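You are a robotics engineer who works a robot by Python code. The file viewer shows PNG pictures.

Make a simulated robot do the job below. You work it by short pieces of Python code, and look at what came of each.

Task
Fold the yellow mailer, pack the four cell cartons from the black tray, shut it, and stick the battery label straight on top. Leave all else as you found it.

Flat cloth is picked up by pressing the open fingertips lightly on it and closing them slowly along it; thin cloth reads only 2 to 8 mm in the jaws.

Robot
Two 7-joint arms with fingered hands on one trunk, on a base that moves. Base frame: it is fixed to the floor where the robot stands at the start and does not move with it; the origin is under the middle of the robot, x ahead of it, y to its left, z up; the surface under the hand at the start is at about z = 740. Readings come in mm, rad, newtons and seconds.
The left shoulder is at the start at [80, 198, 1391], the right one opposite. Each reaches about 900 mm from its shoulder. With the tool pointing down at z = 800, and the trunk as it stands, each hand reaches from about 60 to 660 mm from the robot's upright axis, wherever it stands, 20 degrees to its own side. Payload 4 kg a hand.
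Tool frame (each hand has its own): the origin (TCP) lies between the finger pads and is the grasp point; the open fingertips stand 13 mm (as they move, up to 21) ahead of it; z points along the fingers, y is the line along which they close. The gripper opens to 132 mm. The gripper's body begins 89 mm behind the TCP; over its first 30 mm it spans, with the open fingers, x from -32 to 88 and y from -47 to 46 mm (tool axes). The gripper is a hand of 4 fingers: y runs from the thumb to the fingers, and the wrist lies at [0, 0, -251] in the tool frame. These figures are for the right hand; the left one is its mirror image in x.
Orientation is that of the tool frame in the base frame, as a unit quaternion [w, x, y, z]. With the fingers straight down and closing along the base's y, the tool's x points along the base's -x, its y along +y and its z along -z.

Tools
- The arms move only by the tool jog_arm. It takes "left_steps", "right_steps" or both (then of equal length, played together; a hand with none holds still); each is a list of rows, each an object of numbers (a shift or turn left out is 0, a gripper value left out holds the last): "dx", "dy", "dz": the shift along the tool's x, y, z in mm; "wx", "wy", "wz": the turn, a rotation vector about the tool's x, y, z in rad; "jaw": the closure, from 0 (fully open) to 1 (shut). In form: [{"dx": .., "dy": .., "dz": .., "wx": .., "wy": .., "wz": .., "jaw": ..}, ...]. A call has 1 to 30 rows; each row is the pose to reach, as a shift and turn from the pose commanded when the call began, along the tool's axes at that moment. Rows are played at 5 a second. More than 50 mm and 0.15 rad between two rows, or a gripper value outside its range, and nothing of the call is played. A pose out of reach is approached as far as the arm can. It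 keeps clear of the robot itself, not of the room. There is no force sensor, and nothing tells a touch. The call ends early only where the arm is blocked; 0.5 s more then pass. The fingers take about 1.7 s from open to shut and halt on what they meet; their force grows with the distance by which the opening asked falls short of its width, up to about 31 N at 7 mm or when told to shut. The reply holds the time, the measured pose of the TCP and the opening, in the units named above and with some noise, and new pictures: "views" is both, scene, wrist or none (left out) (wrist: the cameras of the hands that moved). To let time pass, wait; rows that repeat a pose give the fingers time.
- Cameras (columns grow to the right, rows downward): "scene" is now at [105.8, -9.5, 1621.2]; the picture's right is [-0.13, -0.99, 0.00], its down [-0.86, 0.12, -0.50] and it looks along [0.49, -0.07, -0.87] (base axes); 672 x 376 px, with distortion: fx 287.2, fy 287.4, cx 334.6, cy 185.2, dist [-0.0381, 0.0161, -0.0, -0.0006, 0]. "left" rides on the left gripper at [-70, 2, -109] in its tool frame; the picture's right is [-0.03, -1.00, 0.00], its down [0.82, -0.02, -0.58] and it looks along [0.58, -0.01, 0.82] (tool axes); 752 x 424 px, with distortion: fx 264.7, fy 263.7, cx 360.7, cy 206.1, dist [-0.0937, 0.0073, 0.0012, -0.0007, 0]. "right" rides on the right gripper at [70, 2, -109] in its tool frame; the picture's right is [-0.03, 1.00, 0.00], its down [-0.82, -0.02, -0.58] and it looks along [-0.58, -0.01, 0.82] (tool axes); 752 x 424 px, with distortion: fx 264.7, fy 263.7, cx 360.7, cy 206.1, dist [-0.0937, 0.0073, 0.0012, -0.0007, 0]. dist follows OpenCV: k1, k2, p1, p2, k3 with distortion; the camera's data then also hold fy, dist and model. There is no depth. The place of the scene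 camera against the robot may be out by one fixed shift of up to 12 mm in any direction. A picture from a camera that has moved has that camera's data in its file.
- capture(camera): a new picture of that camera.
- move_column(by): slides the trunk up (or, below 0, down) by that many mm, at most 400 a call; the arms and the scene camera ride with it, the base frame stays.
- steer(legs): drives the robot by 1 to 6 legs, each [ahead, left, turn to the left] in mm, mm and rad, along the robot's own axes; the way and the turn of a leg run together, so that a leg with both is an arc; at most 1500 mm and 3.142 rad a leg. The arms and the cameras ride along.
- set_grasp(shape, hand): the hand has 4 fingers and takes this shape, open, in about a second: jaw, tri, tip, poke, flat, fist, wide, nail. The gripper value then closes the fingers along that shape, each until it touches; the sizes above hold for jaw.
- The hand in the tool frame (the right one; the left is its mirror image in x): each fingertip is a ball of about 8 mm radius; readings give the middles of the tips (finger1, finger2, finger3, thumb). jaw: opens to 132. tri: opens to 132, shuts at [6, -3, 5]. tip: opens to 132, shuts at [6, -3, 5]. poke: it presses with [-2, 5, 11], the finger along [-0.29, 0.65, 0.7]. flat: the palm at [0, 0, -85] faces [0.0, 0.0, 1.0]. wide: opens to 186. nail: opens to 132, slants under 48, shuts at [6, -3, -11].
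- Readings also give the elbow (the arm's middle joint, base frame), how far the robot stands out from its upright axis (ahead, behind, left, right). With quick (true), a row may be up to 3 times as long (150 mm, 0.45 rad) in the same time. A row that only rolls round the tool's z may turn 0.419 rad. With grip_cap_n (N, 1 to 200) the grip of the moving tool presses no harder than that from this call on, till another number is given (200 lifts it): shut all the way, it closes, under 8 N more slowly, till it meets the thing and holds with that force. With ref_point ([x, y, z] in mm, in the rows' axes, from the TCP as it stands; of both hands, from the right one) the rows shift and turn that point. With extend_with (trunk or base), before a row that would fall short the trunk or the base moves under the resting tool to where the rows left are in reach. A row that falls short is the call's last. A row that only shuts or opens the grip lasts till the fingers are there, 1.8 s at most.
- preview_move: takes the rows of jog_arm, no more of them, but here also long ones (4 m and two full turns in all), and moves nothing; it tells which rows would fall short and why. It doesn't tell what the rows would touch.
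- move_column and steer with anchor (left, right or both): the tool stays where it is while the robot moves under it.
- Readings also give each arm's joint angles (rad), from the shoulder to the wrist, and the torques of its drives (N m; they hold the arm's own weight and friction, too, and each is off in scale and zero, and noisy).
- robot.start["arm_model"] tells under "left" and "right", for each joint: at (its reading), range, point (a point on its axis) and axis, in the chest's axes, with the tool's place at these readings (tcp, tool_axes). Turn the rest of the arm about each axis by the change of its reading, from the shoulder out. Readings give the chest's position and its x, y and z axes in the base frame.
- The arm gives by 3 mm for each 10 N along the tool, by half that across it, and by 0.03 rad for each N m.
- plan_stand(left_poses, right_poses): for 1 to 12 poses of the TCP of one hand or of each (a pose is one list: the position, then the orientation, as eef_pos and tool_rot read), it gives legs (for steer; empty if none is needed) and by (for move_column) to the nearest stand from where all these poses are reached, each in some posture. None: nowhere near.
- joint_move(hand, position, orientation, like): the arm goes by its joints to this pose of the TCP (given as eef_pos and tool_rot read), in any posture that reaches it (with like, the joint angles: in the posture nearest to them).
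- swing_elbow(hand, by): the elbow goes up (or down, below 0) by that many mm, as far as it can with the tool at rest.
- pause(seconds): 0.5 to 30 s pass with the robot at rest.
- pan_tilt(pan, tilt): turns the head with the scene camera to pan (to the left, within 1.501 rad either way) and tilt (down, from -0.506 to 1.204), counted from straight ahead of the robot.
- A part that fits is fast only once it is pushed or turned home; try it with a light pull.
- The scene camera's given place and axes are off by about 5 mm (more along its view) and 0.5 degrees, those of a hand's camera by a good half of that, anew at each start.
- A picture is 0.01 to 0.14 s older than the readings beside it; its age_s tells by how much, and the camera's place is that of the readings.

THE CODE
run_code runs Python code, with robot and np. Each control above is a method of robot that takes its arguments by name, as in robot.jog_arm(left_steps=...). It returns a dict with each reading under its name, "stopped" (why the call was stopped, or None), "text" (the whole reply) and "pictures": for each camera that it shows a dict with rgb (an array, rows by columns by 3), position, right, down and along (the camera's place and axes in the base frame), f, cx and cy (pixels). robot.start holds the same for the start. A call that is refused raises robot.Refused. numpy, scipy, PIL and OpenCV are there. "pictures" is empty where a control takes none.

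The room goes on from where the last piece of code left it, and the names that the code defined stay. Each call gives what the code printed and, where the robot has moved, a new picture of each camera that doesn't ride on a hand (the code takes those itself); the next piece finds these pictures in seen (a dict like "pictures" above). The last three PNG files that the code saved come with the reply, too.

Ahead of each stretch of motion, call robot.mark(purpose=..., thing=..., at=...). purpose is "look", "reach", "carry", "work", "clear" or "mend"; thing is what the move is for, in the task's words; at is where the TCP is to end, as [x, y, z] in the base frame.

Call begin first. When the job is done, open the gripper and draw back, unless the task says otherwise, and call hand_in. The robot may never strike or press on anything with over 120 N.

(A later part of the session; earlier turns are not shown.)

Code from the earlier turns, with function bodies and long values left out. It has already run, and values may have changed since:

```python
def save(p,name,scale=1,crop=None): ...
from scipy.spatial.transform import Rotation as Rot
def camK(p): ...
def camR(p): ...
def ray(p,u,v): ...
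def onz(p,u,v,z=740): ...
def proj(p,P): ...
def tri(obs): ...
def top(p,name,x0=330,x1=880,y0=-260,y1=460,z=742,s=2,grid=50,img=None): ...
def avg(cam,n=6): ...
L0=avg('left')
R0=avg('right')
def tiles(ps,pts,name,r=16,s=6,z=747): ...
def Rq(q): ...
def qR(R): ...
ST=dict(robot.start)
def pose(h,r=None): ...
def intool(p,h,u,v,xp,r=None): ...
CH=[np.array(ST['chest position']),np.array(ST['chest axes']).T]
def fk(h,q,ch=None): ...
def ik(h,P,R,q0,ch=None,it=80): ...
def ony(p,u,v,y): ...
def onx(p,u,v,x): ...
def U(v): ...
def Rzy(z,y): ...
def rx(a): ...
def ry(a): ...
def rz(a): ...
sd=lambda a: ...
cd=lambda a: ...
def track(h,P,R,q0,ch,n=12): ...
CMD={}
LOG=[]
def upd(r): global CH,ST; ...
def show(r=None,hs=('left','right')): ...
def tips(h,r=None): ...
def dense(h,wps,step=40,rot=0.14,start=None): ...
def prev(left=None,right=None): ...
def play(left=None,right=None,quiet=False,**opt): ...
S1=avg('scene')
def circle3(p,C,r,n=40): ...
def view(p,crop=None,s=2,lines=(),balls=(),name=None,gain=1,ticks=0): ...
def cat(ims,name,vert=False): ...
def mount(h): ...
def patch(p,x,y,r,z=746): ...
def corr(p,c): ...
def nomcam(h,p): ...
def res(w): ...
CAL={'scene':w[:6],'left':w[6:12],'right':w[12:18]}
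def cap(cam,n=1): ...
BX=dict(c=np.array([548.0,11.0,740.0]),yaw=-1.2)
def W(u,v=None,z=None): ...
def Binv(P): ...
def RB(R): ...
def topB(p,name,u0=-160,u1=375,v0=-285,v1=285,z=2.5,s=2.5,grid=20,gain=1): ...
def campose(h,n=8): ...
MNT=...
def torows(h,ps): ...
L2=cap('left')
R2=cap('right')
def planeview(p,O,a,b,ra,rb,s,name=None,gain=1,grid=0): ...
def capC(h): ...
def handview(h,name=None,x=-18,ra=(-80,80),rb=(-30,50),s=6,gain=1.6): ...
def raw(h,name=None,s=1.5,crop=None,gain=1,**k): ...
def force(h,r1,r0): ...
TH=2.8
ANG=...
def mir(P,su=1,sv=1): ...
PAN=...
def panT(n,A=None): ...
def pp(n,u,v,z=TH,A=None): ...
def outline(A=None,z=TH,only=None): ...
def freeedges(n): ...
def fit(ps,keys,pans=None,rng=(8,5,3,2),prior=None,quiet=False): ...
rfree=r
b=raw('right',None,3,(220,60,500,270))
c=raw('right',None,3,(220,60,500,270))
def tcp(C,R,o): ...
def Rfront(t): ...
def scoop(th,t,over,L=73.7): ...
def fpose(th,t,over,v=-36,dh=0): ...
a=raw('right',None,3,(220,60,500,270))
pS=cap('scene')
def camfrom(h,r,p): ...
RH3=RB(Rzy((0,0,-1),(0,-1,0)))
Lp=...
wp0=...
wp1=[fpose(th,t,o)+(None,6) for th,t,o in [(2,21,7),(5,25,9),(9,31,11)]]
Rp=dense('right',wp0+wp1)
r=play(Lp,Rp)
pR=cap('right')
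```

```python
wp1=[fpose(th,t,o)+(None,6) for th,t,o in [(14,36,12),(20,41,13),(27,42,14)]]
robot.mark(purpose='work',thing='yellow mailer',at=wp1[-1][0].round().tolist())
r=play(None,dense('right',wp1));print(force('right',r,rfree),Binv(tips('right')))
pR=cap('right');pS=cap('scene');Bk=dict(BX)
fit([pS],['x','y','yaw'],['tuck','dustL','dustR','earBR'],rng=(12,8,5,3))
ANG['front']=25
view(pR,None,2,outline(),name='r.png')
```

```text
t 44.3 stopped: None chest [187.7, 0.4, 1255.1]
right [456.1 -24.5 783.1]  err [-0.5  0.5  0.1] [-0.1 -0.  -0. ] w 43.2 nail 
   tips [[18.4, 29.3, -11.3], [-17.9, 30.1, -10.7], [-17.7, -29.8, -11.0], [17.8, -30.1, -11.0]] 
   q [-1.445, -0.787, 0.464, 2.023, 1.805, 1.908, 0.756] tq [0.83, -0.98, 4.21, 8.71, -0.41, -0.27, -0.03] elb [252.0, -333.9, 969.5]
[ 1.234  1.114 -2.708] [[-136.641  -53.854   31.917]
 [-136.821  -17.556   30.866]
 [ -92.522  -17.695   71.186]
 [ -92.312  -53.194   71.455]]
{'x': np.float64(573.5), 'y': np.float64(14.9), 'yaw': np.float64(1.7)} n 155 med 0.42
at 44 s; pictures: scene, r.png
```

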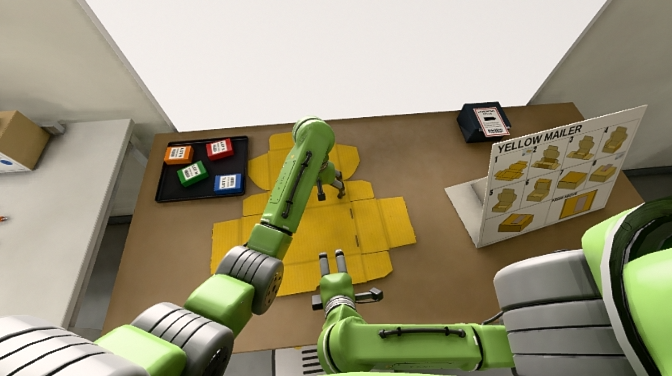

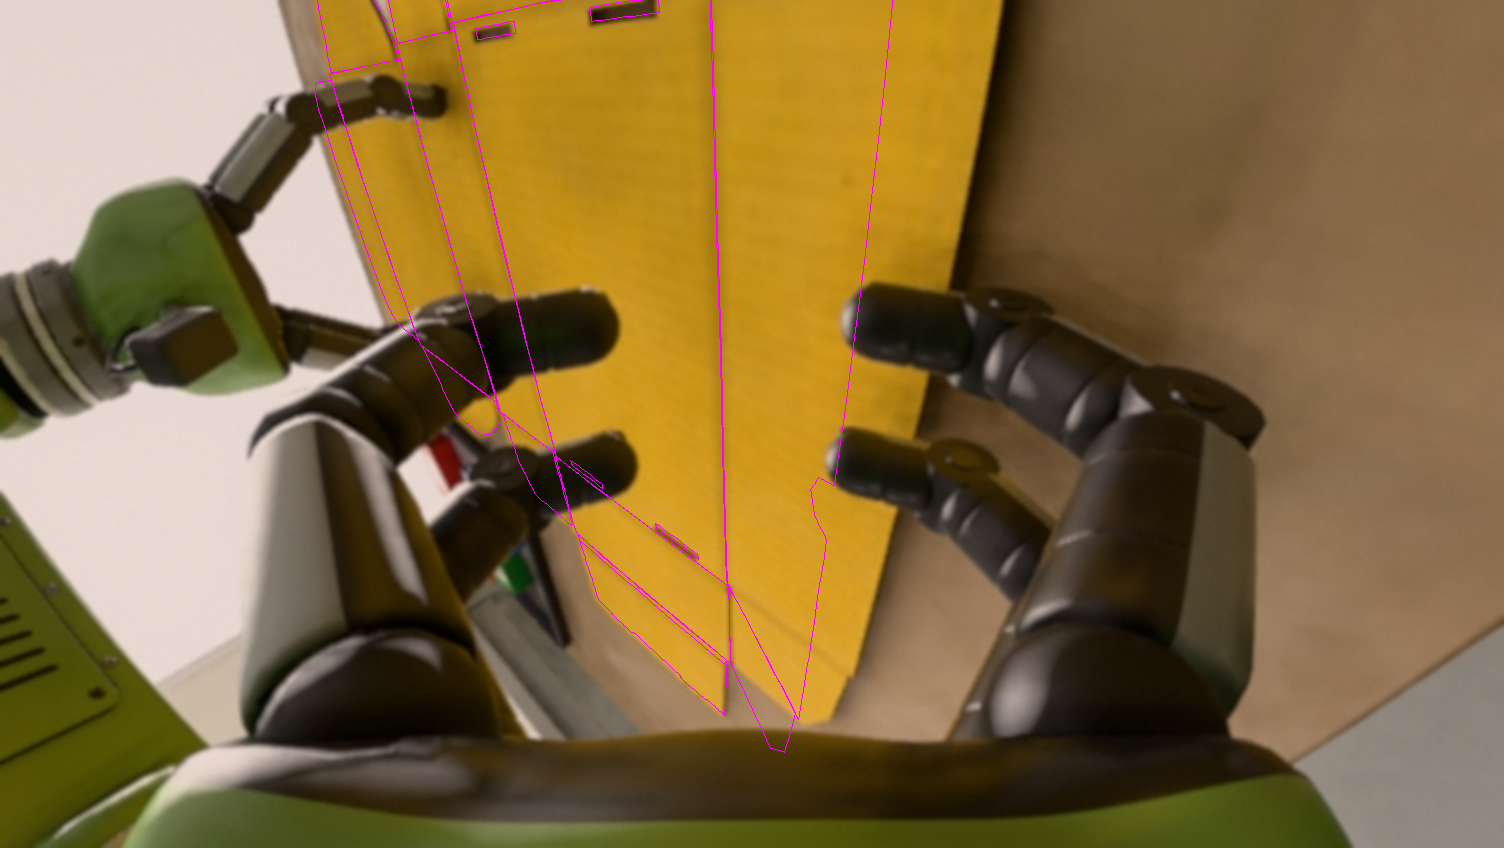

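```python
ANG['front']=1
print(force('left',LOG[-1],LOG[-2]),LOG[-1]['left_joint torques'],LOG[-1]['left_eef_pos'])
ims=[]
for p in (corr(L0,CAL['left']),corr(R0,CAL['right']),corr(S1,CAL['scene'])):
    ims.append(planeview(p,(0,0,740),(0,-1,0),(1,0,0),(-500,500),(260,340),1.7,grid=20).crop((0,0,1700,136)))
cat(ims,'s.png',True)
```

```text
[-2.526 -1.353  1.508] [-1.27, 5.19, 4.61, 2.33, 0.49, -0.06, -0.06] [688.0, -13.0, 756.5]
at 44 s; pictures: s.png
```

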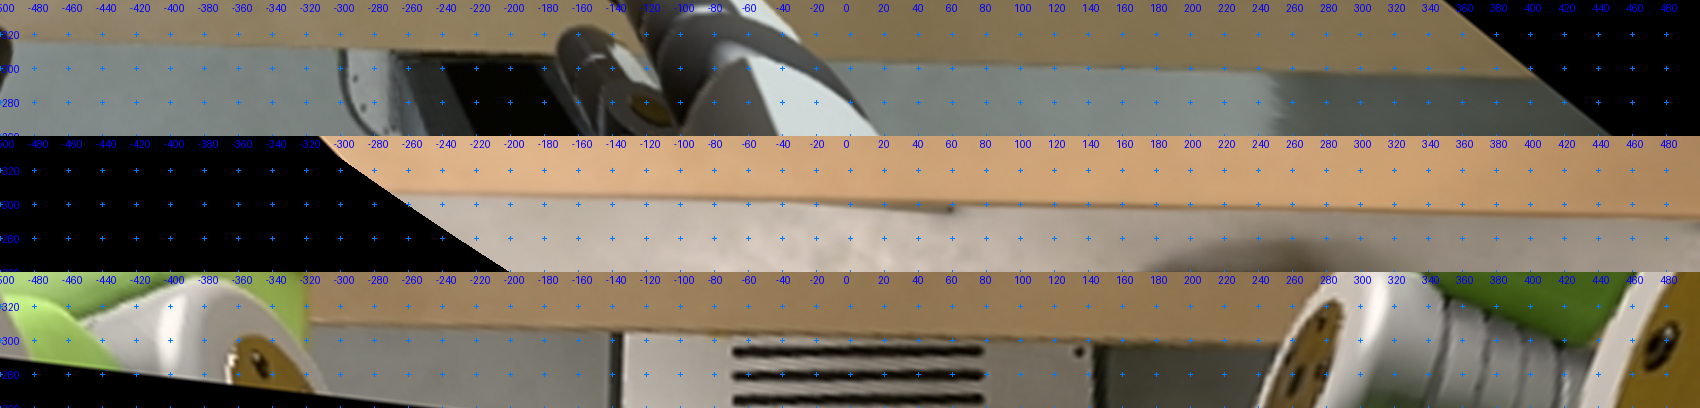

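```python
P,R=CMD['left']
robot.mark(purpose='carry',thing='yellow mailer',at=[462,-10,748])
r=play(dense('left',[(P+[-25,0,0],rz(-3.5)@R,None,6)]),None)
pS=cap('scene');BX['c']=BX['c']+[-20,3,0];BX['yaw']-=2
fit([pS],['x','y','yaw'],rng=(20,12,8,5,3))
view(pS,(195,120,435,315),4,outline(),name='s.png')
```

```text
t 45.8 stopped: None chest [187.9, 0.5, 1255.1]
left [665.  -12.3 757.1]  err [ 4.9 -0.8  9.1] [-0.2 -0.7  0.1] w 98.3 jaw 
   tips [[-17.8, 57.6, 6.4], [17.8, 56.9, 5.0], [18.7, -56.1, 6.4], [-17.9, -57.6, 4.4]] 
   q [-0.494, 0.15, 0.398, 1.285, 0.84, -2.3, -0.269] tq [-1.76, 3.15, 3.33, 1.25, 0.73, -0.31, 0.12] elb [390.0, 130.6, 963.0]
{'x': np.float64(566.7), 'y': np.float64(14.5), 'yaw': np.float64(1.5)} n 371 med 0.43
at 46 s; pictures: scene, s.png
```

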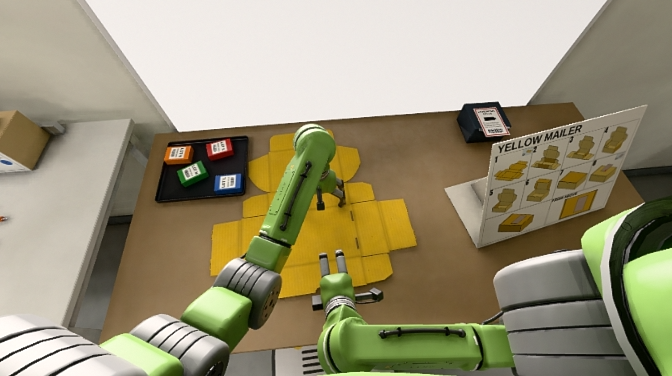

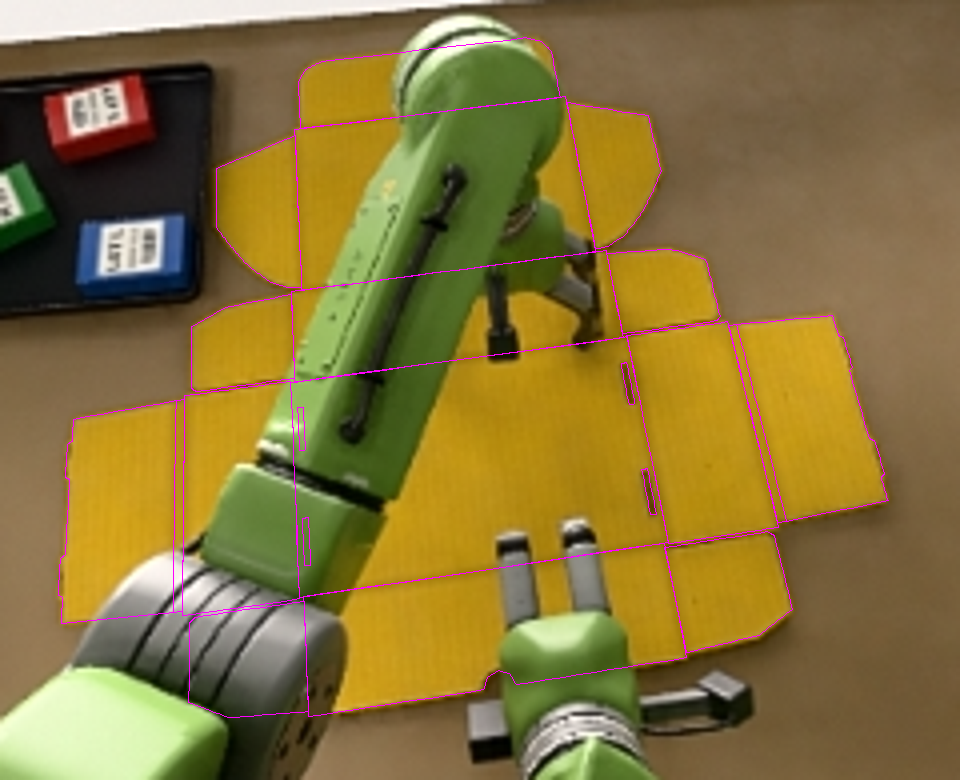

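```python
ANG['front']=1
RH3=RB(Rzy((0,0,-1),(0,-1,0)));RD=Rfront(-8)
oT=(0,-30,-10.9)
Lp=dense('left',[(CMD['left'][0]+[0,5,26],None,None,13),(W(100,280,36),RH3,None,35),(W(101,296,22),None,None,12),(W(101,296,10.5),None,None,4)])
Rp=dense('right',[(tcp(W(10,-170,48),Rfront(10),oT),Rfront(10),None,30),(tcp(W(82,-234,30),RD,oT),RD,None,24),(tcp(W(84,-238,16),RD,oT),RD,None,8),(tcp(W(84,-238,6.3),RD,oT),RD,None,4)])
print(len(Lp),len(Rp))
BT=dict(c=np.array([548.,14.5,740]),yaw=-1.4);Bk=dict(BX);BX.update(BT)
Lq=dense('left',[(W(72.2+5.5+18,296,10.5),RB(Rzy((0,0,-1),(0,-1,0))),None,3)],start=Lp[-1]);Rq_=dense('right',[(tcp(W(72.2+4.5,-238,6.3),Rfront(-8),oT),Rfront(-8),None,7)],start=Rp[-1]);BX.update(Bk)
print(Lq[-1][0]-Lp[-1][0],Rq_[-1][0]-Rp[-1][0],len(Lq),len(Rq_))
n=max(len(Lp),len(Rp));pad=lambda p,n:p+[p[-1]]*(n-len(p))
prev(pad(Lp,n)+Lq,pad(Rp,n)+Rq_)
```

```text
17 15
[-8.985 -4.986  0.   ] [-38.152  -2.511   0.   ] 4 6
every row is in reach
left fingertips at the last pose, as now bent (base frame): [[631.0, 252.0, 745.0], [667.0, 251.0, 745.0], [669.0, 364.0, 745.0], [633.0, 367.0, 746.0]]
right fingertips at the last pose, as now bent (base frame): [[559.0, -242.0, 754.0], [560.0, -206.0, 754.0], [619.0, -208.0, 746.0], [618.0, -244.0, 746.0]]
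at 46 s; pictures: scene
```

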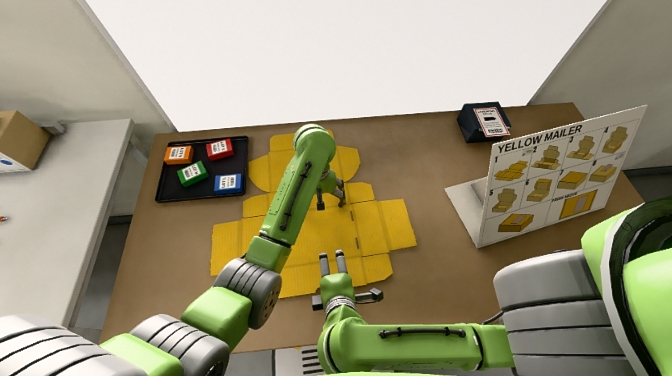

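```python
robot.mark(purpose='carry',thing='yellow mailer',at=Rq_[-1][0].round().tolist())
rb=LOG[-1]
r=play(pad(Lp,n)+Lq,pad(Rp,n)+Rq_)
pS=cap('scene');BX.update(BT)
fit([pS],['x','y','yaw'],rng=(12,8,5,3))
view(pS,(180,110,450,315),4,outline(),name='s.png',balls=list(tips('left'))+list(tips('right')))
print(Binv(tips('left')),Binv(tips('right')))
cat([raw('left',None,1.1),raw('right',None,1.1)],'l.png')
```

```text
t 50.9 stopped: None chest [187.1, 2.3, 1252.4]
left [649.4 309.4 754. ]  err [-1.5  1.3  3.5] [-0.1  0.   0.3] w 99.7 jaw 
   tips [[-18.5, 57.7, 5.0], [18.5, 59.1, 4.9], [17.9, -57.8, 4.9], [-17.9, -57.6, 4.4]] 
   q [0.276, -0.01, 0.419, 1.482, 0.927, -2.419, -0.946] tq [-1.06, 7.16, 7.87, 5.23, 0.14, -0.06, -0.16] elb [358.6, 224.4, 943.7]
right [ 589.8 -223.9  741. ]  err [2.2 0.6 1.3] [-0.  -0.5  0. ] w 41.0 nail 
   tips [[18.4, 29.3, -11.3], [-17.9, 30.1, -10.7], [-17.3, -29.1, -11.2], [17.8, -30.1, -11.0]] 
   q [0.086, -0.377, 0.867, 1.281, 2.189, 2.447, -1.0] tq [1.24, 3.98, 7.17, 6.58, 0.22, 0.0, 0.05] elb [318.8, -202.9, 963.5]
{'x': np.float64(546.3), 'y': np.float64(16.9), 'yaw': np.float64(-1.6)} n 427 med 0.42
[[ 76.728 237.489   9.115]
 [113.739 236.4     9.219]
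 [112.158 353.29    8.985]
 [ 76.361 352.791   9.484]] [[  22.819 -257.941   16.051]
 [  21.791 -221.645   15.555]
 [  80.547 -221.993    8.281]
 [  81.663 -257.089    7.957]]
at 51 s; pictures: scene, s.png, l.png
```

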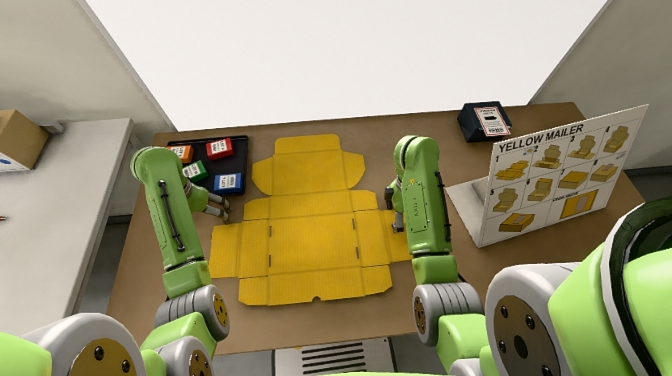

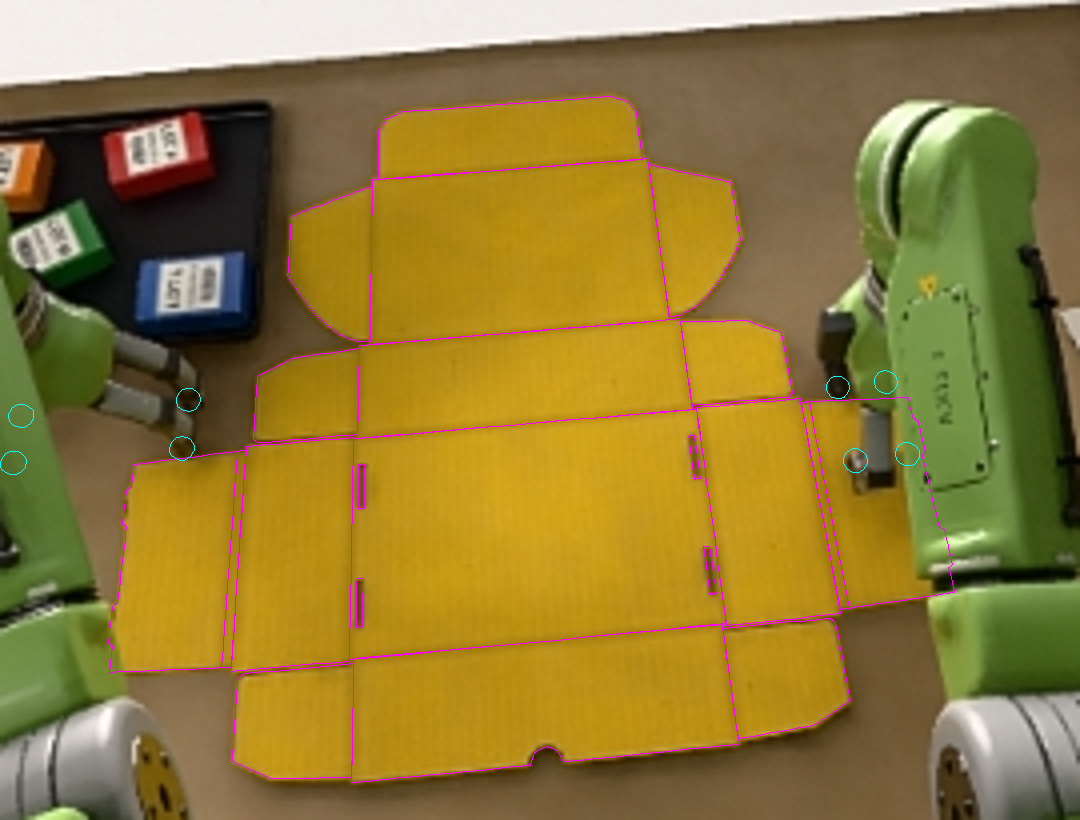

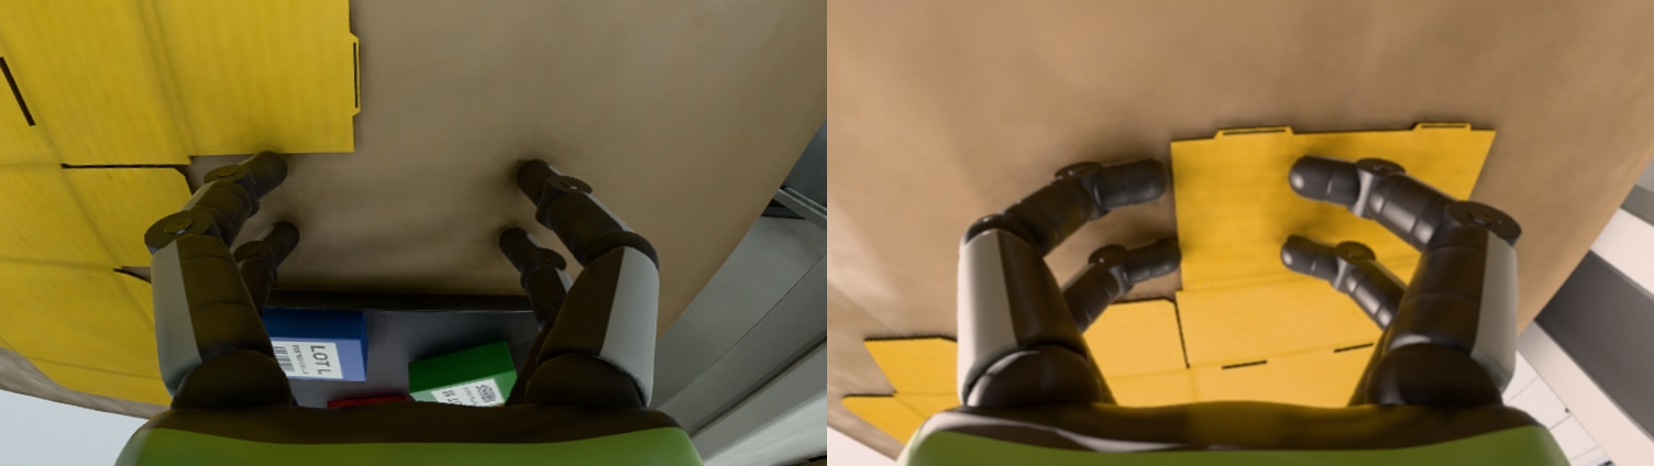

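```python
def base_moved(r0,r1):
    a=np.array(r0['robot x, y, heading']);b=np.array(r1['robot x, y, heading']);Rz=rz(np.degrees(b[2]-a[2]))
    for h in CMD:
        P,R=CMD[h];CMD[h]=(Rz@(P-[a[0],a[1],0])+[b[0],b[1],0],Rz@R)
robot.mark(purpose='carry',thing='yellow mailer',at=(CMD['right'][0]+[-198,0,0]).round().tolist())
r0=ST;r=robot.steer(legs=[[-198,0,0]]);upd(r);base_moved(r0,r);show();print(r0['robot x, y, heading'],r['robot x, y, heading'])
pS=cap('scene');BX['c']=BX['c']+[-198,0,0]
fit([pS],['x','y','yaw'],rng=(12,8,5,3))
view(pS,(180,110,450,315),4,outline(),name='s.png',balls=list(tips('left'))+list(tips('right')))
```

```text
t 53.1 stopped: None chest [-11.9, -1.5, 1251.2]
left [450.  305.4 753.6]  err [-0.7 -3.5  3.1] [-0.2  0.   0.4] w 99.1 jaw 
   tips [[-18.2, 57.8, 6.5], [18.5, 59.1, 4.9], [17.9, -56.9, 4.3], [-17.9, -57.6, 4.4]] 
   q [0.276, -0.01, 0.419, 1.48, 0.929, -2.423, -0.944] tq [-0.24, 7.13, 7.93, 4.8, 0.12, -0.17, -0.01] elb [160.2, 222.9, 943.3]
right [ 389.1 -226.5  740.4]  err [ 3.8 -3.1  0.7] [-0.  -0.3  0.1] w 44.3 nail 
   tips [[18.4, 29.3, -11.3], [-17.9, 30.1, -10.7], [-18.2, -29.5, -10.7], [18.1, -31.0, -10.8]] 
   q [0.086, -0.379, 0.869, 1.281, 2.187, 2.449, -1.004] tq [0.93, 3.56, 6.54, 6.96, 0.04, -0.04, 0.07] elb [115.1, -201.4, 963.3]
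[184.8, -1.1, 0.006] [-16.6, 1.6, 0.002]
{'x': np.float64(340.6), 'y': np.float64(15.6), 'yaw': np.float64(-1.5)} n 424 med 0.44
at 53 s; pictures: scene, s.png
```

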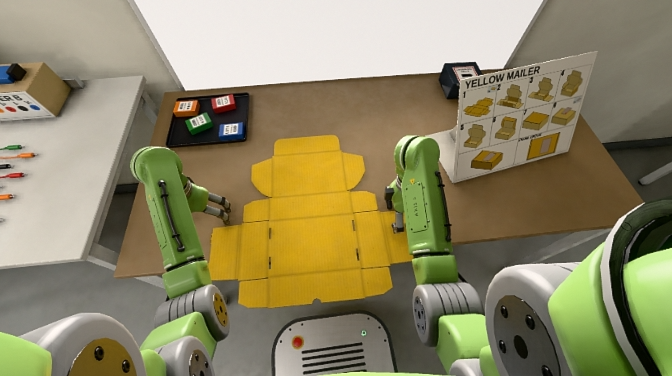

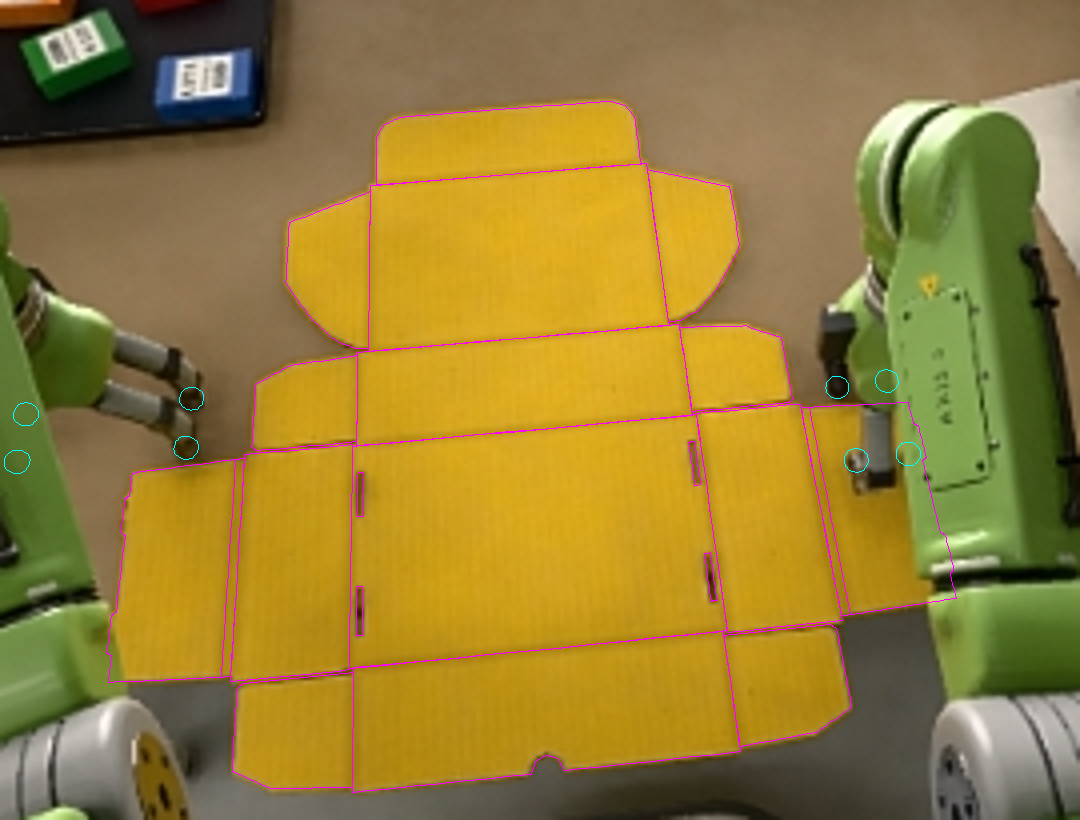

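```python
CMD['left']=(np.array([451.2,305.6,750.5]),CMD['left'][1]);CMD['right']=(np.array([388.3,-226.8,CMD['right'][0][2]]),CMD['right'][1])
def toolcam(h,p):
    q=dict(p);o,M=MNT[h];q['position']=o;q['right'],q['down'],q['along']=M;return corr(q,CAL[h])
qL=toolcam('left',L2);qR=toolcam('right',R2)
for n,uv,x in [('132 pip',(170.6,203),-28),('132 dip',(190,157.6),-27),('100 pip',(175/1.1,230/1.1),-28),('100 dip',(232/1.1,173/1.1),-27),('53 pip',(190,198),-28),('53 dip',(252,155),-27),('0 pip',(372/1.5,285/1.5),-28),('0 dip',(465/1.5,231/1.5),-27)]:
    print(n,onx(qL,*uv,x).round(1))
for n,uv,x in [('nail pip',(598,198),28),('nail dip',(505,152),27),('nail dip far',(481,229),-9),('nail dip T',(227,155),27)]: print(n,onx(qR,*uv,x).round(1))
cat([view(pR,(0,30,260,330),3,gain=1.5),view(pS,(120,130,240,260),6),view(pS,(370,125,470,255),6)],'r.png')
```

```text
132 pip [-28.   55.6 -49.3]
132 dip [-27.   67.6 -17.3]
100 pip [-28.   57.3 -52.4]
100 dip [-27.   59.1 -17. ]
53 pip [-28.   51.1 -46.6]
53 dip [-27.   43.4 -14.7]
0 pip [-28.   35.1 -41.8]
0 dip [-27.   20.9 -13.1]
nail pip [ 28.   60.2 -52.8]
nail dip [ 27.   48.2 -22. ]
nail dip far [ -9.   48.3 -21.2]
nail dip T [ 27.  -50.5 -20.3]
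at 53 s; pictures: none, as the robot has not moved
```

```python
FJ={'jaw':([0,53,100,132],[[35,-42,21,-13,8,5],[51,-47,43.4,-15,34.5,5],[57,-51,59,-17,58,5],[56,-49,67.6,-17.5,74,5]]),
    'nail':([0,43,48,80,132],[[44,-44,27.5,-19,8,-11],[60,-52,49,-21,30,-11],[61,-53,51,-21,32,-11],[56,-50,53,-16,48,5],[56,-49,67.6,-17.5,74,5]]),
    'wide':([0,53,100,132,186],[[35,-42,21,-13,8,5],[51,-47,43.4,-15,34.5,5],[57,-51,59,-17,58,5],[56,-49,67.6,-17.5,74,5],[68,-61,88,-33,101,-13]])}
SH={'left':'jaw','right':'nail'}
def handsph(h,jaw,shape=None):
    shape=shape or SH[h];ws,T=FJ[shape];w=ws[-1]*(1-jaw);f=[np.interp(w,ws,np.array(T)[:,i]) for i in range(6)];s=1 if h=='right' else -1;S=[]
    for x in(-18,18):
        for g in(-1,1):
            J=np.array([[x,g*29.5,-89],[x,g*f[0],f[1]],[x,g*f[2],f[3]],[x,g*f[4],f[5]]]);nm=('F' if g>0 else 'T')+('+' if x>0 else '-')
            for k,(rr,nn) in enumerate(((10,6),(9,5),(8,5))):
                for t in np.linspace(0,1,nn): S.append((J[k]+(J[k+1]-J[k])*t,rr,nm+'pmd'[k]))
    for x in(-20,0,20):
        for y in(-32,-11,11,32):
            for z in(-103,-122): S.append((np.array([x,y,z]),15,'body'))
    for z in(-150,-175,-200): S.append((np.array([0,0,z]),38,'wrist'))
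    S+=[(np.array([0,0,-245]),62,'wristhousing'),(np.array([72*s,2,-116]),22,'cam'),(np.array([50*s,2,-130]),12,'cam'),(np.array([-48*s,0,-122]),17,'sensor')]
    return np.array([a[0] for a in S],float),np.array([a[1] for a in S],float),[a[2] for a in S]
def polyd(P2,Q):
    Q=np.array(Q,float);A=Q;B=np.roll(Q,-1,0);d=B-A
    t=np.clip(((P2[:,None]-A)*d).sum(2)/(d*d).sum(1),0,1);D=np.linalg.norm(P2[:,None]-A-t[...,None]*d,axis=2).min(1)
    c=((A[:,1]>P2[:,None,1])!=(B[:,1]>P2[:,None,1]))&(P2[:,None,0]<d[:,0]*(P2[:,None,1]-A[:,1])/(d[:,1]+1e-12)+A[:,0])
    return np.where(c.sum(1)%2==1,0,D)
def clear(h,P,R,jaw,A=None,lim=12,shape=None,other=None):
    C,rad,nm=handsph(h,jaw,shape);Cw=C@R.T+P;Cb=Binv(Cw);out=[]
    for n in PAN:
        Rn,t=panT(n,A);L=(Cb-t)@Rn;d=np.hypot(polyd(L[:,:2],PAN[n][3]),np.maximum(0,np.abs(L[:,2]-TH/2)-TH/2))-rad
        for grp in ('F','T','bwcs'):
            idx=[i for i,k in enumerate(nm) if k[0] in grp];i=idx[np.argmin(d[idx])]
            if d[i]<lim: out.append(f"{n}:{nm[i]}{'(in)' if L[i,2]>TH/2 else '(out)'} {d[i]:.0f}")
    d=np.hypot(np.maximum(0,303.5+.024*Cw[:,1]-Cw[:,0]),np.maximum(0,Cw[:,2]-740))-rad;i=d.argmin()
    if d[i]<lim: out.append(f"table:{nm[i]} {d[i]:.0f}")
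    if other:
        h2='left' if h=='right' else 'right';C2,r2,n2=handsph(h2,other[2]);D=np.linalg.norm(Cw[:,None]-(C2@other[1].T+other[0]),axis=2)-rad[:,None]-r2
        i,j=np.unravel_index(D.argmin(),D.shape)
        if D[i,j]<30: out.append(f"HAND {nm[i]}-{n2[j]} {D[i,j]:.0f}")
    return out
def AA(**k): a=dict(ANG);a.update(k);return a
def Rlean(l): return RB(Rzy((sd(l),0,-cd(l)),(0,-1,0)))
oL=(-18,0,5)
def Rlid(psi,t=45): return RB(ry(-psi)@Rzy((0,sd(t),-cd(t)),(0,1,0)))
Lhold=(tcp(W(-12,15,10.8),Rlean(38),oL),Rlean(38),0.6)
for th in (60,90,110,120,130): print(th,clear('left',*Lhold,A=AA(back=th,lid=5)))
Lp=dense('left',[(CMD['left'][0]+[0,0,25],None,None,13),(tcp(W(-40,120,55),Rlean(20),oL),Rlean(20),0.5),(tcp(W(-84,15,22),Rlean(32),oL),Rlean(32),0.6,30),(tcp(W(-84,15,11),Rlean(32),oL),None,None,6),(tcp(W(-84,15,-6),Rlean(32),oL),None,None,4)])
Rp=dense('right',[(CMD['right'][0]+[3,0,25],None,None,13),(tcp(W(160,-240,50),RB(Rzy((0,.3,-1),(-.7,.7,0))),oT),RB(Rzy((0,.3,-1),(-.7,.7,0))),None),(tcp(W(232,-200,34),Rlid(12),oT),Rlid(12),None)])
print(len(Lp),len(Rp),clear('right',*Rp[-1]));prev(Lp,Rp)
```

```text
60 ['base:F-d(in) -0', 'base:T-d(in) -0', 'table:T-d 3']
90 ['base:F-d(in) -0', 'base:T-d(in) -0', 'table:T-d 3']
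110 ['base:F-d(in) -0', 'base:T-d(in) -0', 'table:T-d 3']
120 ['base:F-d(in) -0', 'base:T-d(in) -0', 'lid:sensor(in) -5', 'tuck:wristhousing(in) 8', 'table:T-d 3']
130 ['base:F-d(in) -0', 'base:T-d(in) -0', 'lid:F+p(in) 3', 'lid:T+p(in) 3', 'lid:wrist(in) -14', 'tuck:wristhousing(in) -33', 'table:T-d 3']
19 15 []
right hand would fall short: row 13, 14, 15, 16, 17, 18, 19 (row 13: joint 5 at its end (1 is at the shoulder); short by 14.0 mm and 0.122 rad; another posture of the arm reaches the last pose; with extend_with the robot looks for a place from which the rows are in reach)
left fingertips at the last pose, as now bent (base frame): [[257.0, -26.0, 738.0], [287.0, -26.0, 757.0], [289.0, 89.0, 757.0], [259.0, 90.0, 738.0]]
right fingertips at the last pose, as now bent (base frame): [[541.0, -146.0, 814.0], [576.0, -147.0, 822.0], [584.0, -190.0, 780.0], [548.0, -190.0, 772.0]]
at 53 s; pictures: scene
```

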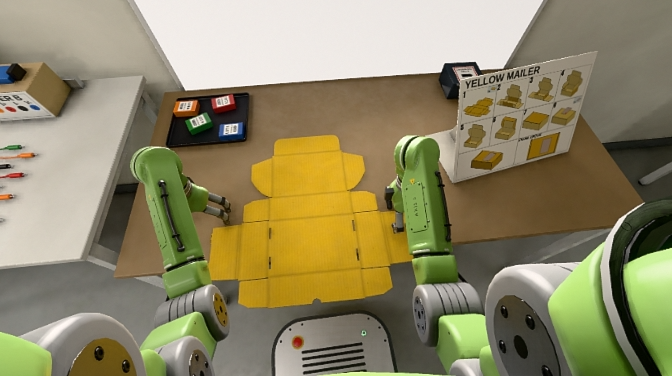

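```python
def RlidL(psi,t=55): return RB(ry(-psi)@Rzy((0,-sd(t),-cd(t)),(0,-cd(t),sd(t))))
oLT=(0,-34.5,5)
oRs=(0,8,-11)
Rhold=(tcp(W(-2,-15,16.5),Rfront(38),oRs),Rfront(38),1.0)
for th in (0,110,120,125,130): print(th,clear('right',*Rhold,A=AA(back=th,lid=5)))
def lidpose(th,psi,v=146,rad=168,n=-12):
    C=W(76+rad*cd(th)-n*sd(th),v,1.4+rad*sd(th)+n*cd(th));R=RlidL(psi);return tcp(C,R,oLT),R,0.6
q=np.array(ST['left_joint angles'])
for th,psi in [(15,12),(30,22),(50,38),(70,55),(90,72),(110,90),(125,102)]:
    P,R,j=lidpose(th,psi);q,e,ea=track('left',P,R,q,CH);print(th,q.round(2),round(e,1),fk('left',q)[2][3].round(),clear('left',P,R,j,AA(back=th),other=Rhold))
Lp=dense('left',[(CMD['left'][0]+[3,0,25],None,None,13),(tcp(W(225,215,36),RlidL(12),oLT),RlidL(12),0.6,25)])
Rp=dense('right',[(CMD['right'][0]+[3,0,25],None,None,13),(tcp(W(-76,-30,28),Rfront(27),oRs),Rfront(27),1.0,32),(tcp(W(-80,-15,13),Rfront(30),oRs),Rfront(30),None,11),(tcp(W(-80,-15,-4),Rfront(30),oRs),None,None,4)])
print(len(Lp),len(Rp),clear('left',*Lp[-1]));prev(Lp,Rp)
```

```text
0 ['base:F-m(in) -1', 'table:F-m 2']
110 ['base:F-m(in) -1', 'table:F-m 2']
120 ['base:F-m(in) -1', 'back:T-m(in) 10', 'lid:T-p(in) 0', 'lid:body(in) 10', 'tuck:wristhousing(in) 3', 'table:F-m 2']
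125 ['base:F-m(in) -1', 'back:T-m(in) 4', 'lid:T-p(in) -8', 'lid:body(in) -4', 'tuck:wristhousing(in) -23', 'table:F-m 2']
130 ['base:F-m(in) -1', 'back:T-m(in) -1', 'lid:T-p(in) -10', 'lid:wrist(in) -16', 'tuck:wristhousing(in) -47', 'table:F-m 2']
15 [ 0.29  0.47  0.2   0.87  1.68 -2.1  -1.24] 0.0 [264. 257. 991.] ['dustL:T-m(out) -6']
30 [ 0.32  0.25  0.33  1.14  1.77 -2.15 -1.21] 0.0 [220. 249. 968.] ['dustL:T-m(out) -6']
50 [ 0.39 -0.01  0.42  1.47  1.86 -2.13 -1.33] 0.1 [156. 234. 944.] ['dustL:T-m(out) -7']
70 [ 0.5  -0.25  0.42  1.73  1.96 -2.07 -1.6 ] 0.1 [ 87. 208. 930.] ['dustL:T-m(out) -7']
90 [ 0.65 -0.43  0.36  1.88  2.14 -2.1  -1.95] 0.0 [ 28. 168. 929.] ['dustL:T-m(out) -8']
110 [ 0.85 -0.53  0.26  1.86  2.44 -2.33 -2.26] 0.0 [  3. 124. 935.] ['dustL:T-m(out) -9']
125 [ 1.   -0.53  0.19  1.74  2.77 -2.7  -2.29] 0.0 [  9. 107. 936.] ['dustL:T-m(out) -9']
10 17 []
every row is in reach
left fingertips at the last pose, as now bent (base frame): [[536.0, 174.0, 849.0], [571.0, 174.0, 857.0], [592.0, 239.0, 765.0], [557.0, 240.0, 757.0]]
right fingertips at the last pose, as now bent (base frame): [[240.0, -15.0, 725.0], [241.0, 21.0, 725.0], [292.0, 20.0, 756.0], [292.0, -17.0, 756.0]]
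at 53 s; pictures: scene
```

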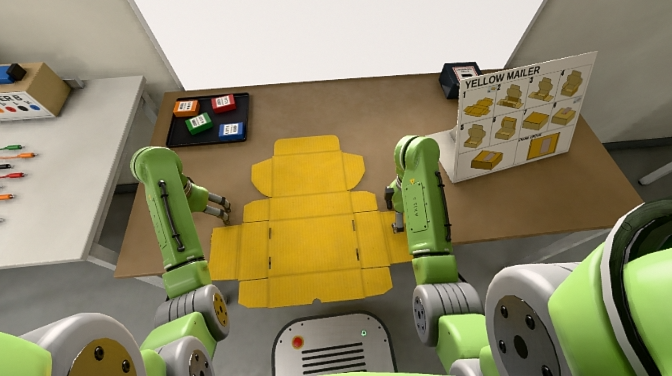

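```python
Rp=dense('right',[(CMD['right'][0]+[3,0,25],None,None,13),(tcp(W(-76,-30,28),Rfront(27),oRs),Rfront(27),1.0,32),(tcp(W(-80,-15,14),Rfront(30),oRs),Rfront(30),None,11),(tcp(W(-80,-15,-1),Rfront(30),oRs),None,None,3)])
robot.mark(purpose='work',thing='yellow mailer',at=Rp[-1][0].round().tolist())
r=play(Lp,Rp)
pS=cap('scene');pL=cap('left');pR=cap('right')
cat([view(pL,None,1.2),view(pR,None,1.2)],'l.png')
view(pS,(180,90,450,315),4,outline(),name='s.png')
```

```text
t 58.0 stopped: None chest [-12.8, -0.3, 1252.2]
left [562.8 211.6 810.2]  err [-1.3  2.3  3.8] [0.  0.2 0.2] w 52.7 jaw 
   tips [[-17.8, 34.0, 4.7], [17.6, 34.0, 4.9], [17.6, -33.9, 5.6], [-18.2, -34.1, 5.2]] 
   q [0.431, 0.478, 0.262, 0.785, 1.758, -2.264, -1.225] tq [-0.66, 14.78, 12.13, 7.0, 1.15, 0.44, 0.01] elb [261.7, 289.2, 1003.5]
right [271.1   3.3 734.7]  err [-1.6  1.   1.2] [ 0.  -0.3 -0.1] w 0.0 nail 
   tips [[18.4, 3.7, -10.9], [-17.6, 5.2, -11.0], [-18.9, -5.4, -10.7], [19.4, -5.1, -12.4]] 
   q [-1.208, -0.613, 0.449, 1.881, 2.053, 1.859, 0.621] tq [1.45, 0.5, 4.89, 8.29, -0.33, -0.31, 0.04] elb [35.1, -276.9, 942.4]
at 58 s; pictures: scene, l.png, s.png
```

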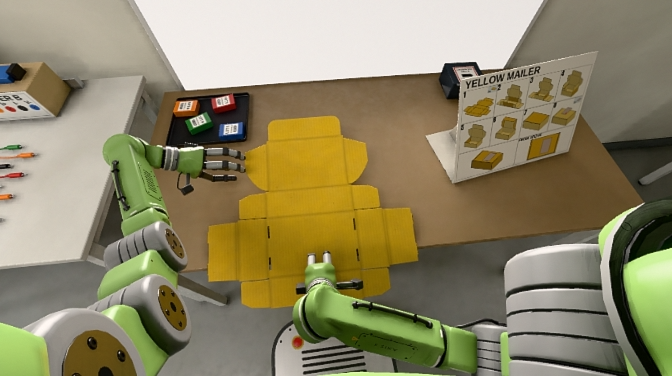

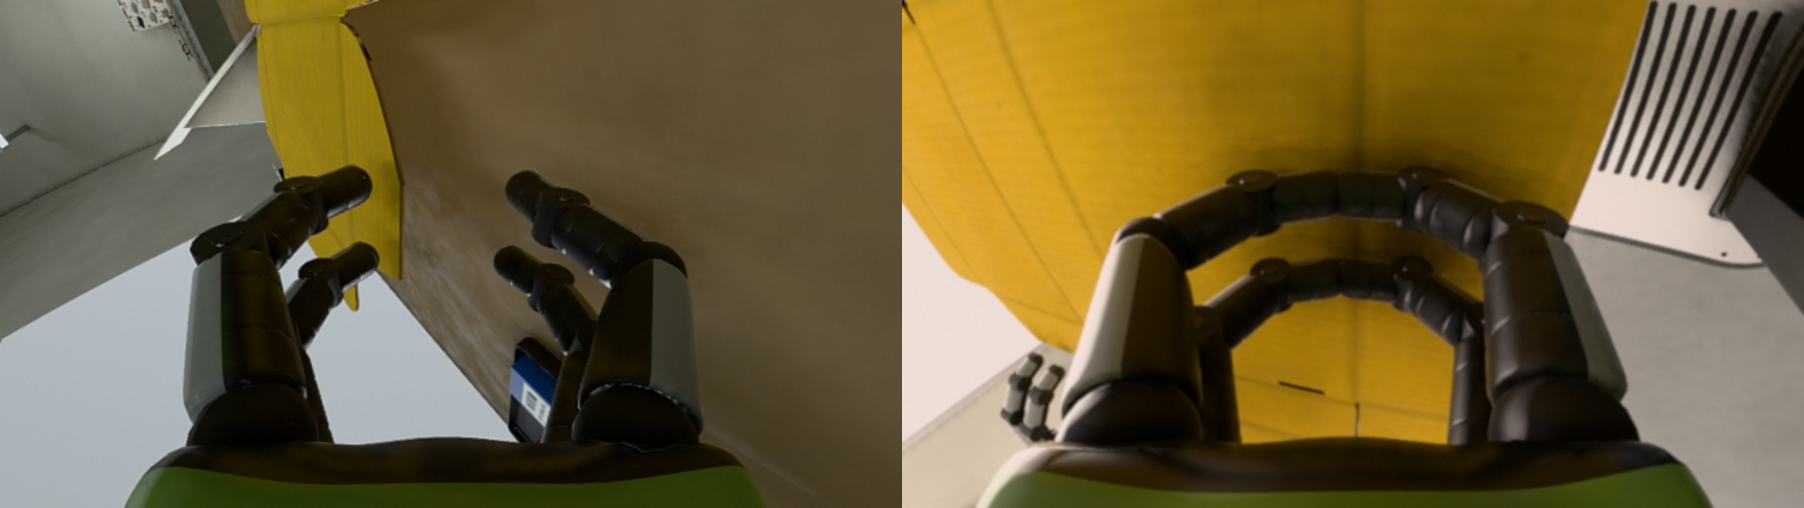

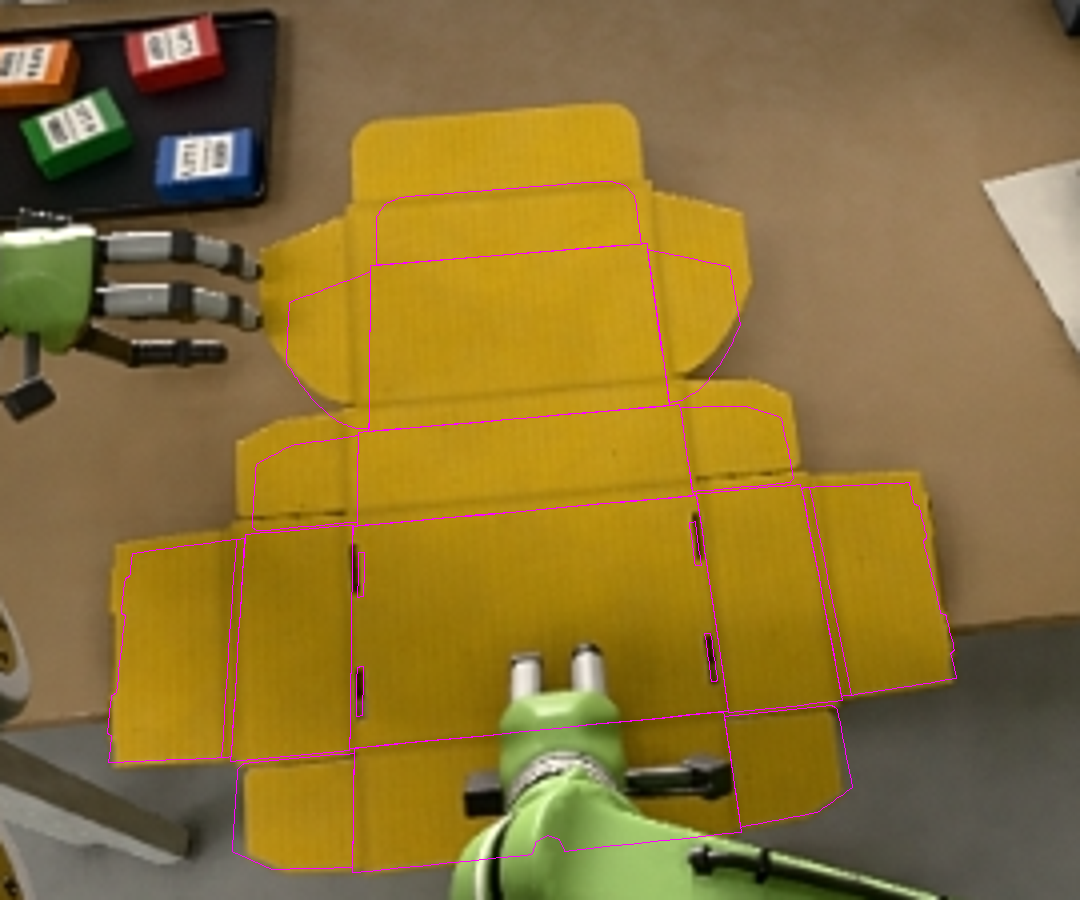

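```python
def panT(n,A=None):
    A=A or ANG
    par,o,ax,_=PAN[n]
    if par is None:
        R=ry(-A.get('tilt',0));o=np.array([-37,0,0.]);return R,o-R@o
    R,t=panT(par,A);Ri=Rot.from_rotvec(np.radians(A[n])*np.array([ax[0],ax[1],0.])).as_matrix();o=np.array([o[0],o[1],TH/2])
    return R@Ri,R@(o-Ri@o)+t
ANG.update(tilt=15,back=-2,lid=-1,front=0)
fit([pS],['tilt','back'],rng=(20,12,8))
fit([pS,pL],['x','y','yaw','tilt','back','lid','front'],rng=(8,5,3,2))
print(pp('dustL',215,172.7,0),pp('dustL',269,172.7,0),Binv(tips('left')))
view(pL,(150,0,520,300),3,outline(),name='l.png',gain=1.4)
```

```text
{'tilt': np.float64(16.1), 'back': np.float64(-0.1)} n 434 med 0.39
{'x': np.float64(341.2), 'y': np.float64(16.0), 'yaw': np.float64(-1.4), 'tilt': np.float64(15.8), 'back': np.float64(-0.9), 'lid': np.float64(-0.1), 'front': np.float64(6.5)} n 569 med 0.43
[206.04  172.7    66.477] [258.242 172.7    80.295] [[194.259 177.567  91.176]
 [228.938 177.496  98.289]
 [240.263 215.94   43.474]
 [205.202 216.288  36.231]]
at 58 s; pictures: l.png
```

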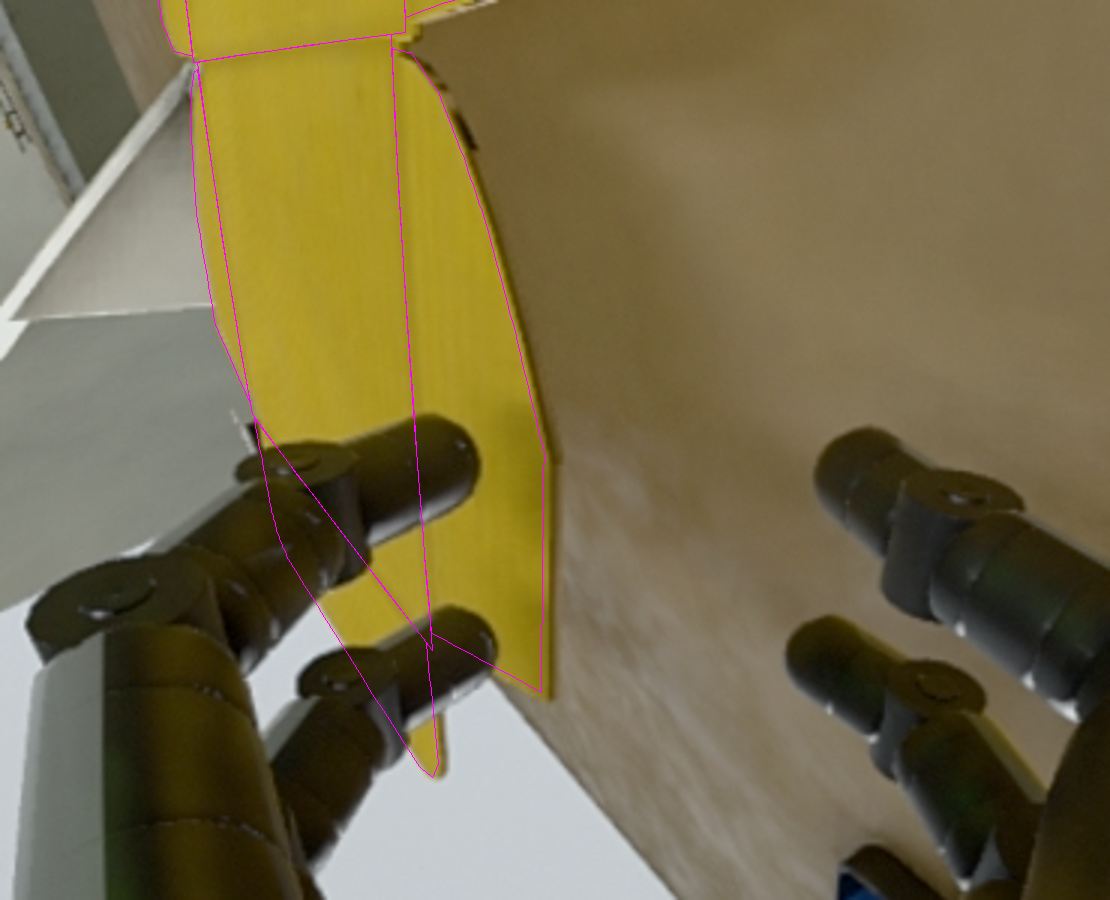

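```python
ANG['front']=2
L1p=(tcp(W(236,146,50),RlidL(18),oLT),RlidL(18),0.6)
Lp=dense('left',[L1p+(14,)])
for p in Lp: print(clear('left',*p))
Rhold=(tcp(W(10,-10,16.5),Rfront(38),oRs),Rfront(38),1.0)
Rp=dense('right',[(tcp(W(-78,-15,16),Rfront(30),oRs),None,None,6),(tcp(W(-50,-13,34),Rfront(34),oRs),Rfront(34),None,18),(tcp(W(10,-10,38),Rfront(38),oRs),Rfront(38),None,22),(Rhold[0],None,None,5),(Rhold[0]+[0,0,-13],None,None,4.5)])
for th in (100,105,110,115): print(th,clear('right',*Rhold,A=AA(back=th,lid=3,tilt=0)))
robot.mark(purpose='work',thing='yellow mailer',at=L1p[0].round().tolist())
r=play(Lp,[(CMD['right'][0],CMD['right'][1],1.0)]*(len(Lp)-1)+Rp)
pS=cap('scene');pL=cap('left');pR=cap('right')
ANG.update(tilt=0,back=24,lid=0)
fit([pS],['x','y','yaw'],['front','earFL','earFR','inL','inR','sideL','sideR'],rng=(12,8,5,3))
fit([pS,pL],['back','lid','dustL'],['tuck','dustL','dustR','earBL','earBR'],rng=(15,10,6,3))
cat([view(pL,None,1.2,outline()),view(pR,None,1.2,outline())],'l.png')
view(pS,(180,70,450,315),4,outline(),name='s.png')
```

```text
[]
[]
[]
[]
[]
['dustL:T+m(out) 7']
100 ['base:F-m(in) -1', 'table:F-m 2']
105 ['base:F-m(in) -1', 'table:F-m 2']
110 ['base:F-m(in) -1', 'back:T+p(in) 9', 'lid:T+p(in) 6', 'table:F-m 2']
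115 ['base:F-m(in) -1', 'back:T-m(in) 3', 'lid:T+p(in) -2', 'table:F-m 2']
t 62.6 stopped: None chest [-13.9, -1.2, 1252.7]
left [569.5 140.  822.9]  err [-1.2 -0.7  3.3] [-0.5 -0.   0.3] w 53.6 jaw 
   tips [[-17.8, 34.0, 4.7], [17.6, 34.0, 4.9], [18.7, -34.2, 4.2], [-17.8, -34.7, 5.2]] 
   q [0.312, 0.318, 0.326, 0.976, 1.721, -2.101, -1.255] tq [-0.77, 14.87, 13.21, 7.97, 1.62, 0.9, 0.01] elb [236.7, 253.8, 979.0]
right [363.3   7.2 754.1]  err [-0.7  1.8 14.3] [0.4 0.2 0.3] w 0.0 nail 
   tips [[17.6, 3.0, -11.4], [-17.8, 2.7, -11.2], [-18.2, -6.2, -10.8], [18.9, -6.4, -11.6]] 
   q [-0.967, -0.499, 0.438, 1.808, 2.1, 1.641, 0.506] tq [-0.02, -3.02, -2.17, -4.29, 3.36, 1.32, 0.16] elb [35.5, -244.6, 934.5]
{'x': np.float64(337.4), 'y': np.float64(13.6), 'yaw': np.float64(-2.5)} n 206 med 0.42
{'back': np.float64(13.5), 'lid': np.float64(5.7), 'dustL': np.float64(15.9)} n 346 med 0.79
at 63 s; pictures: scene, l.png, s.png
```

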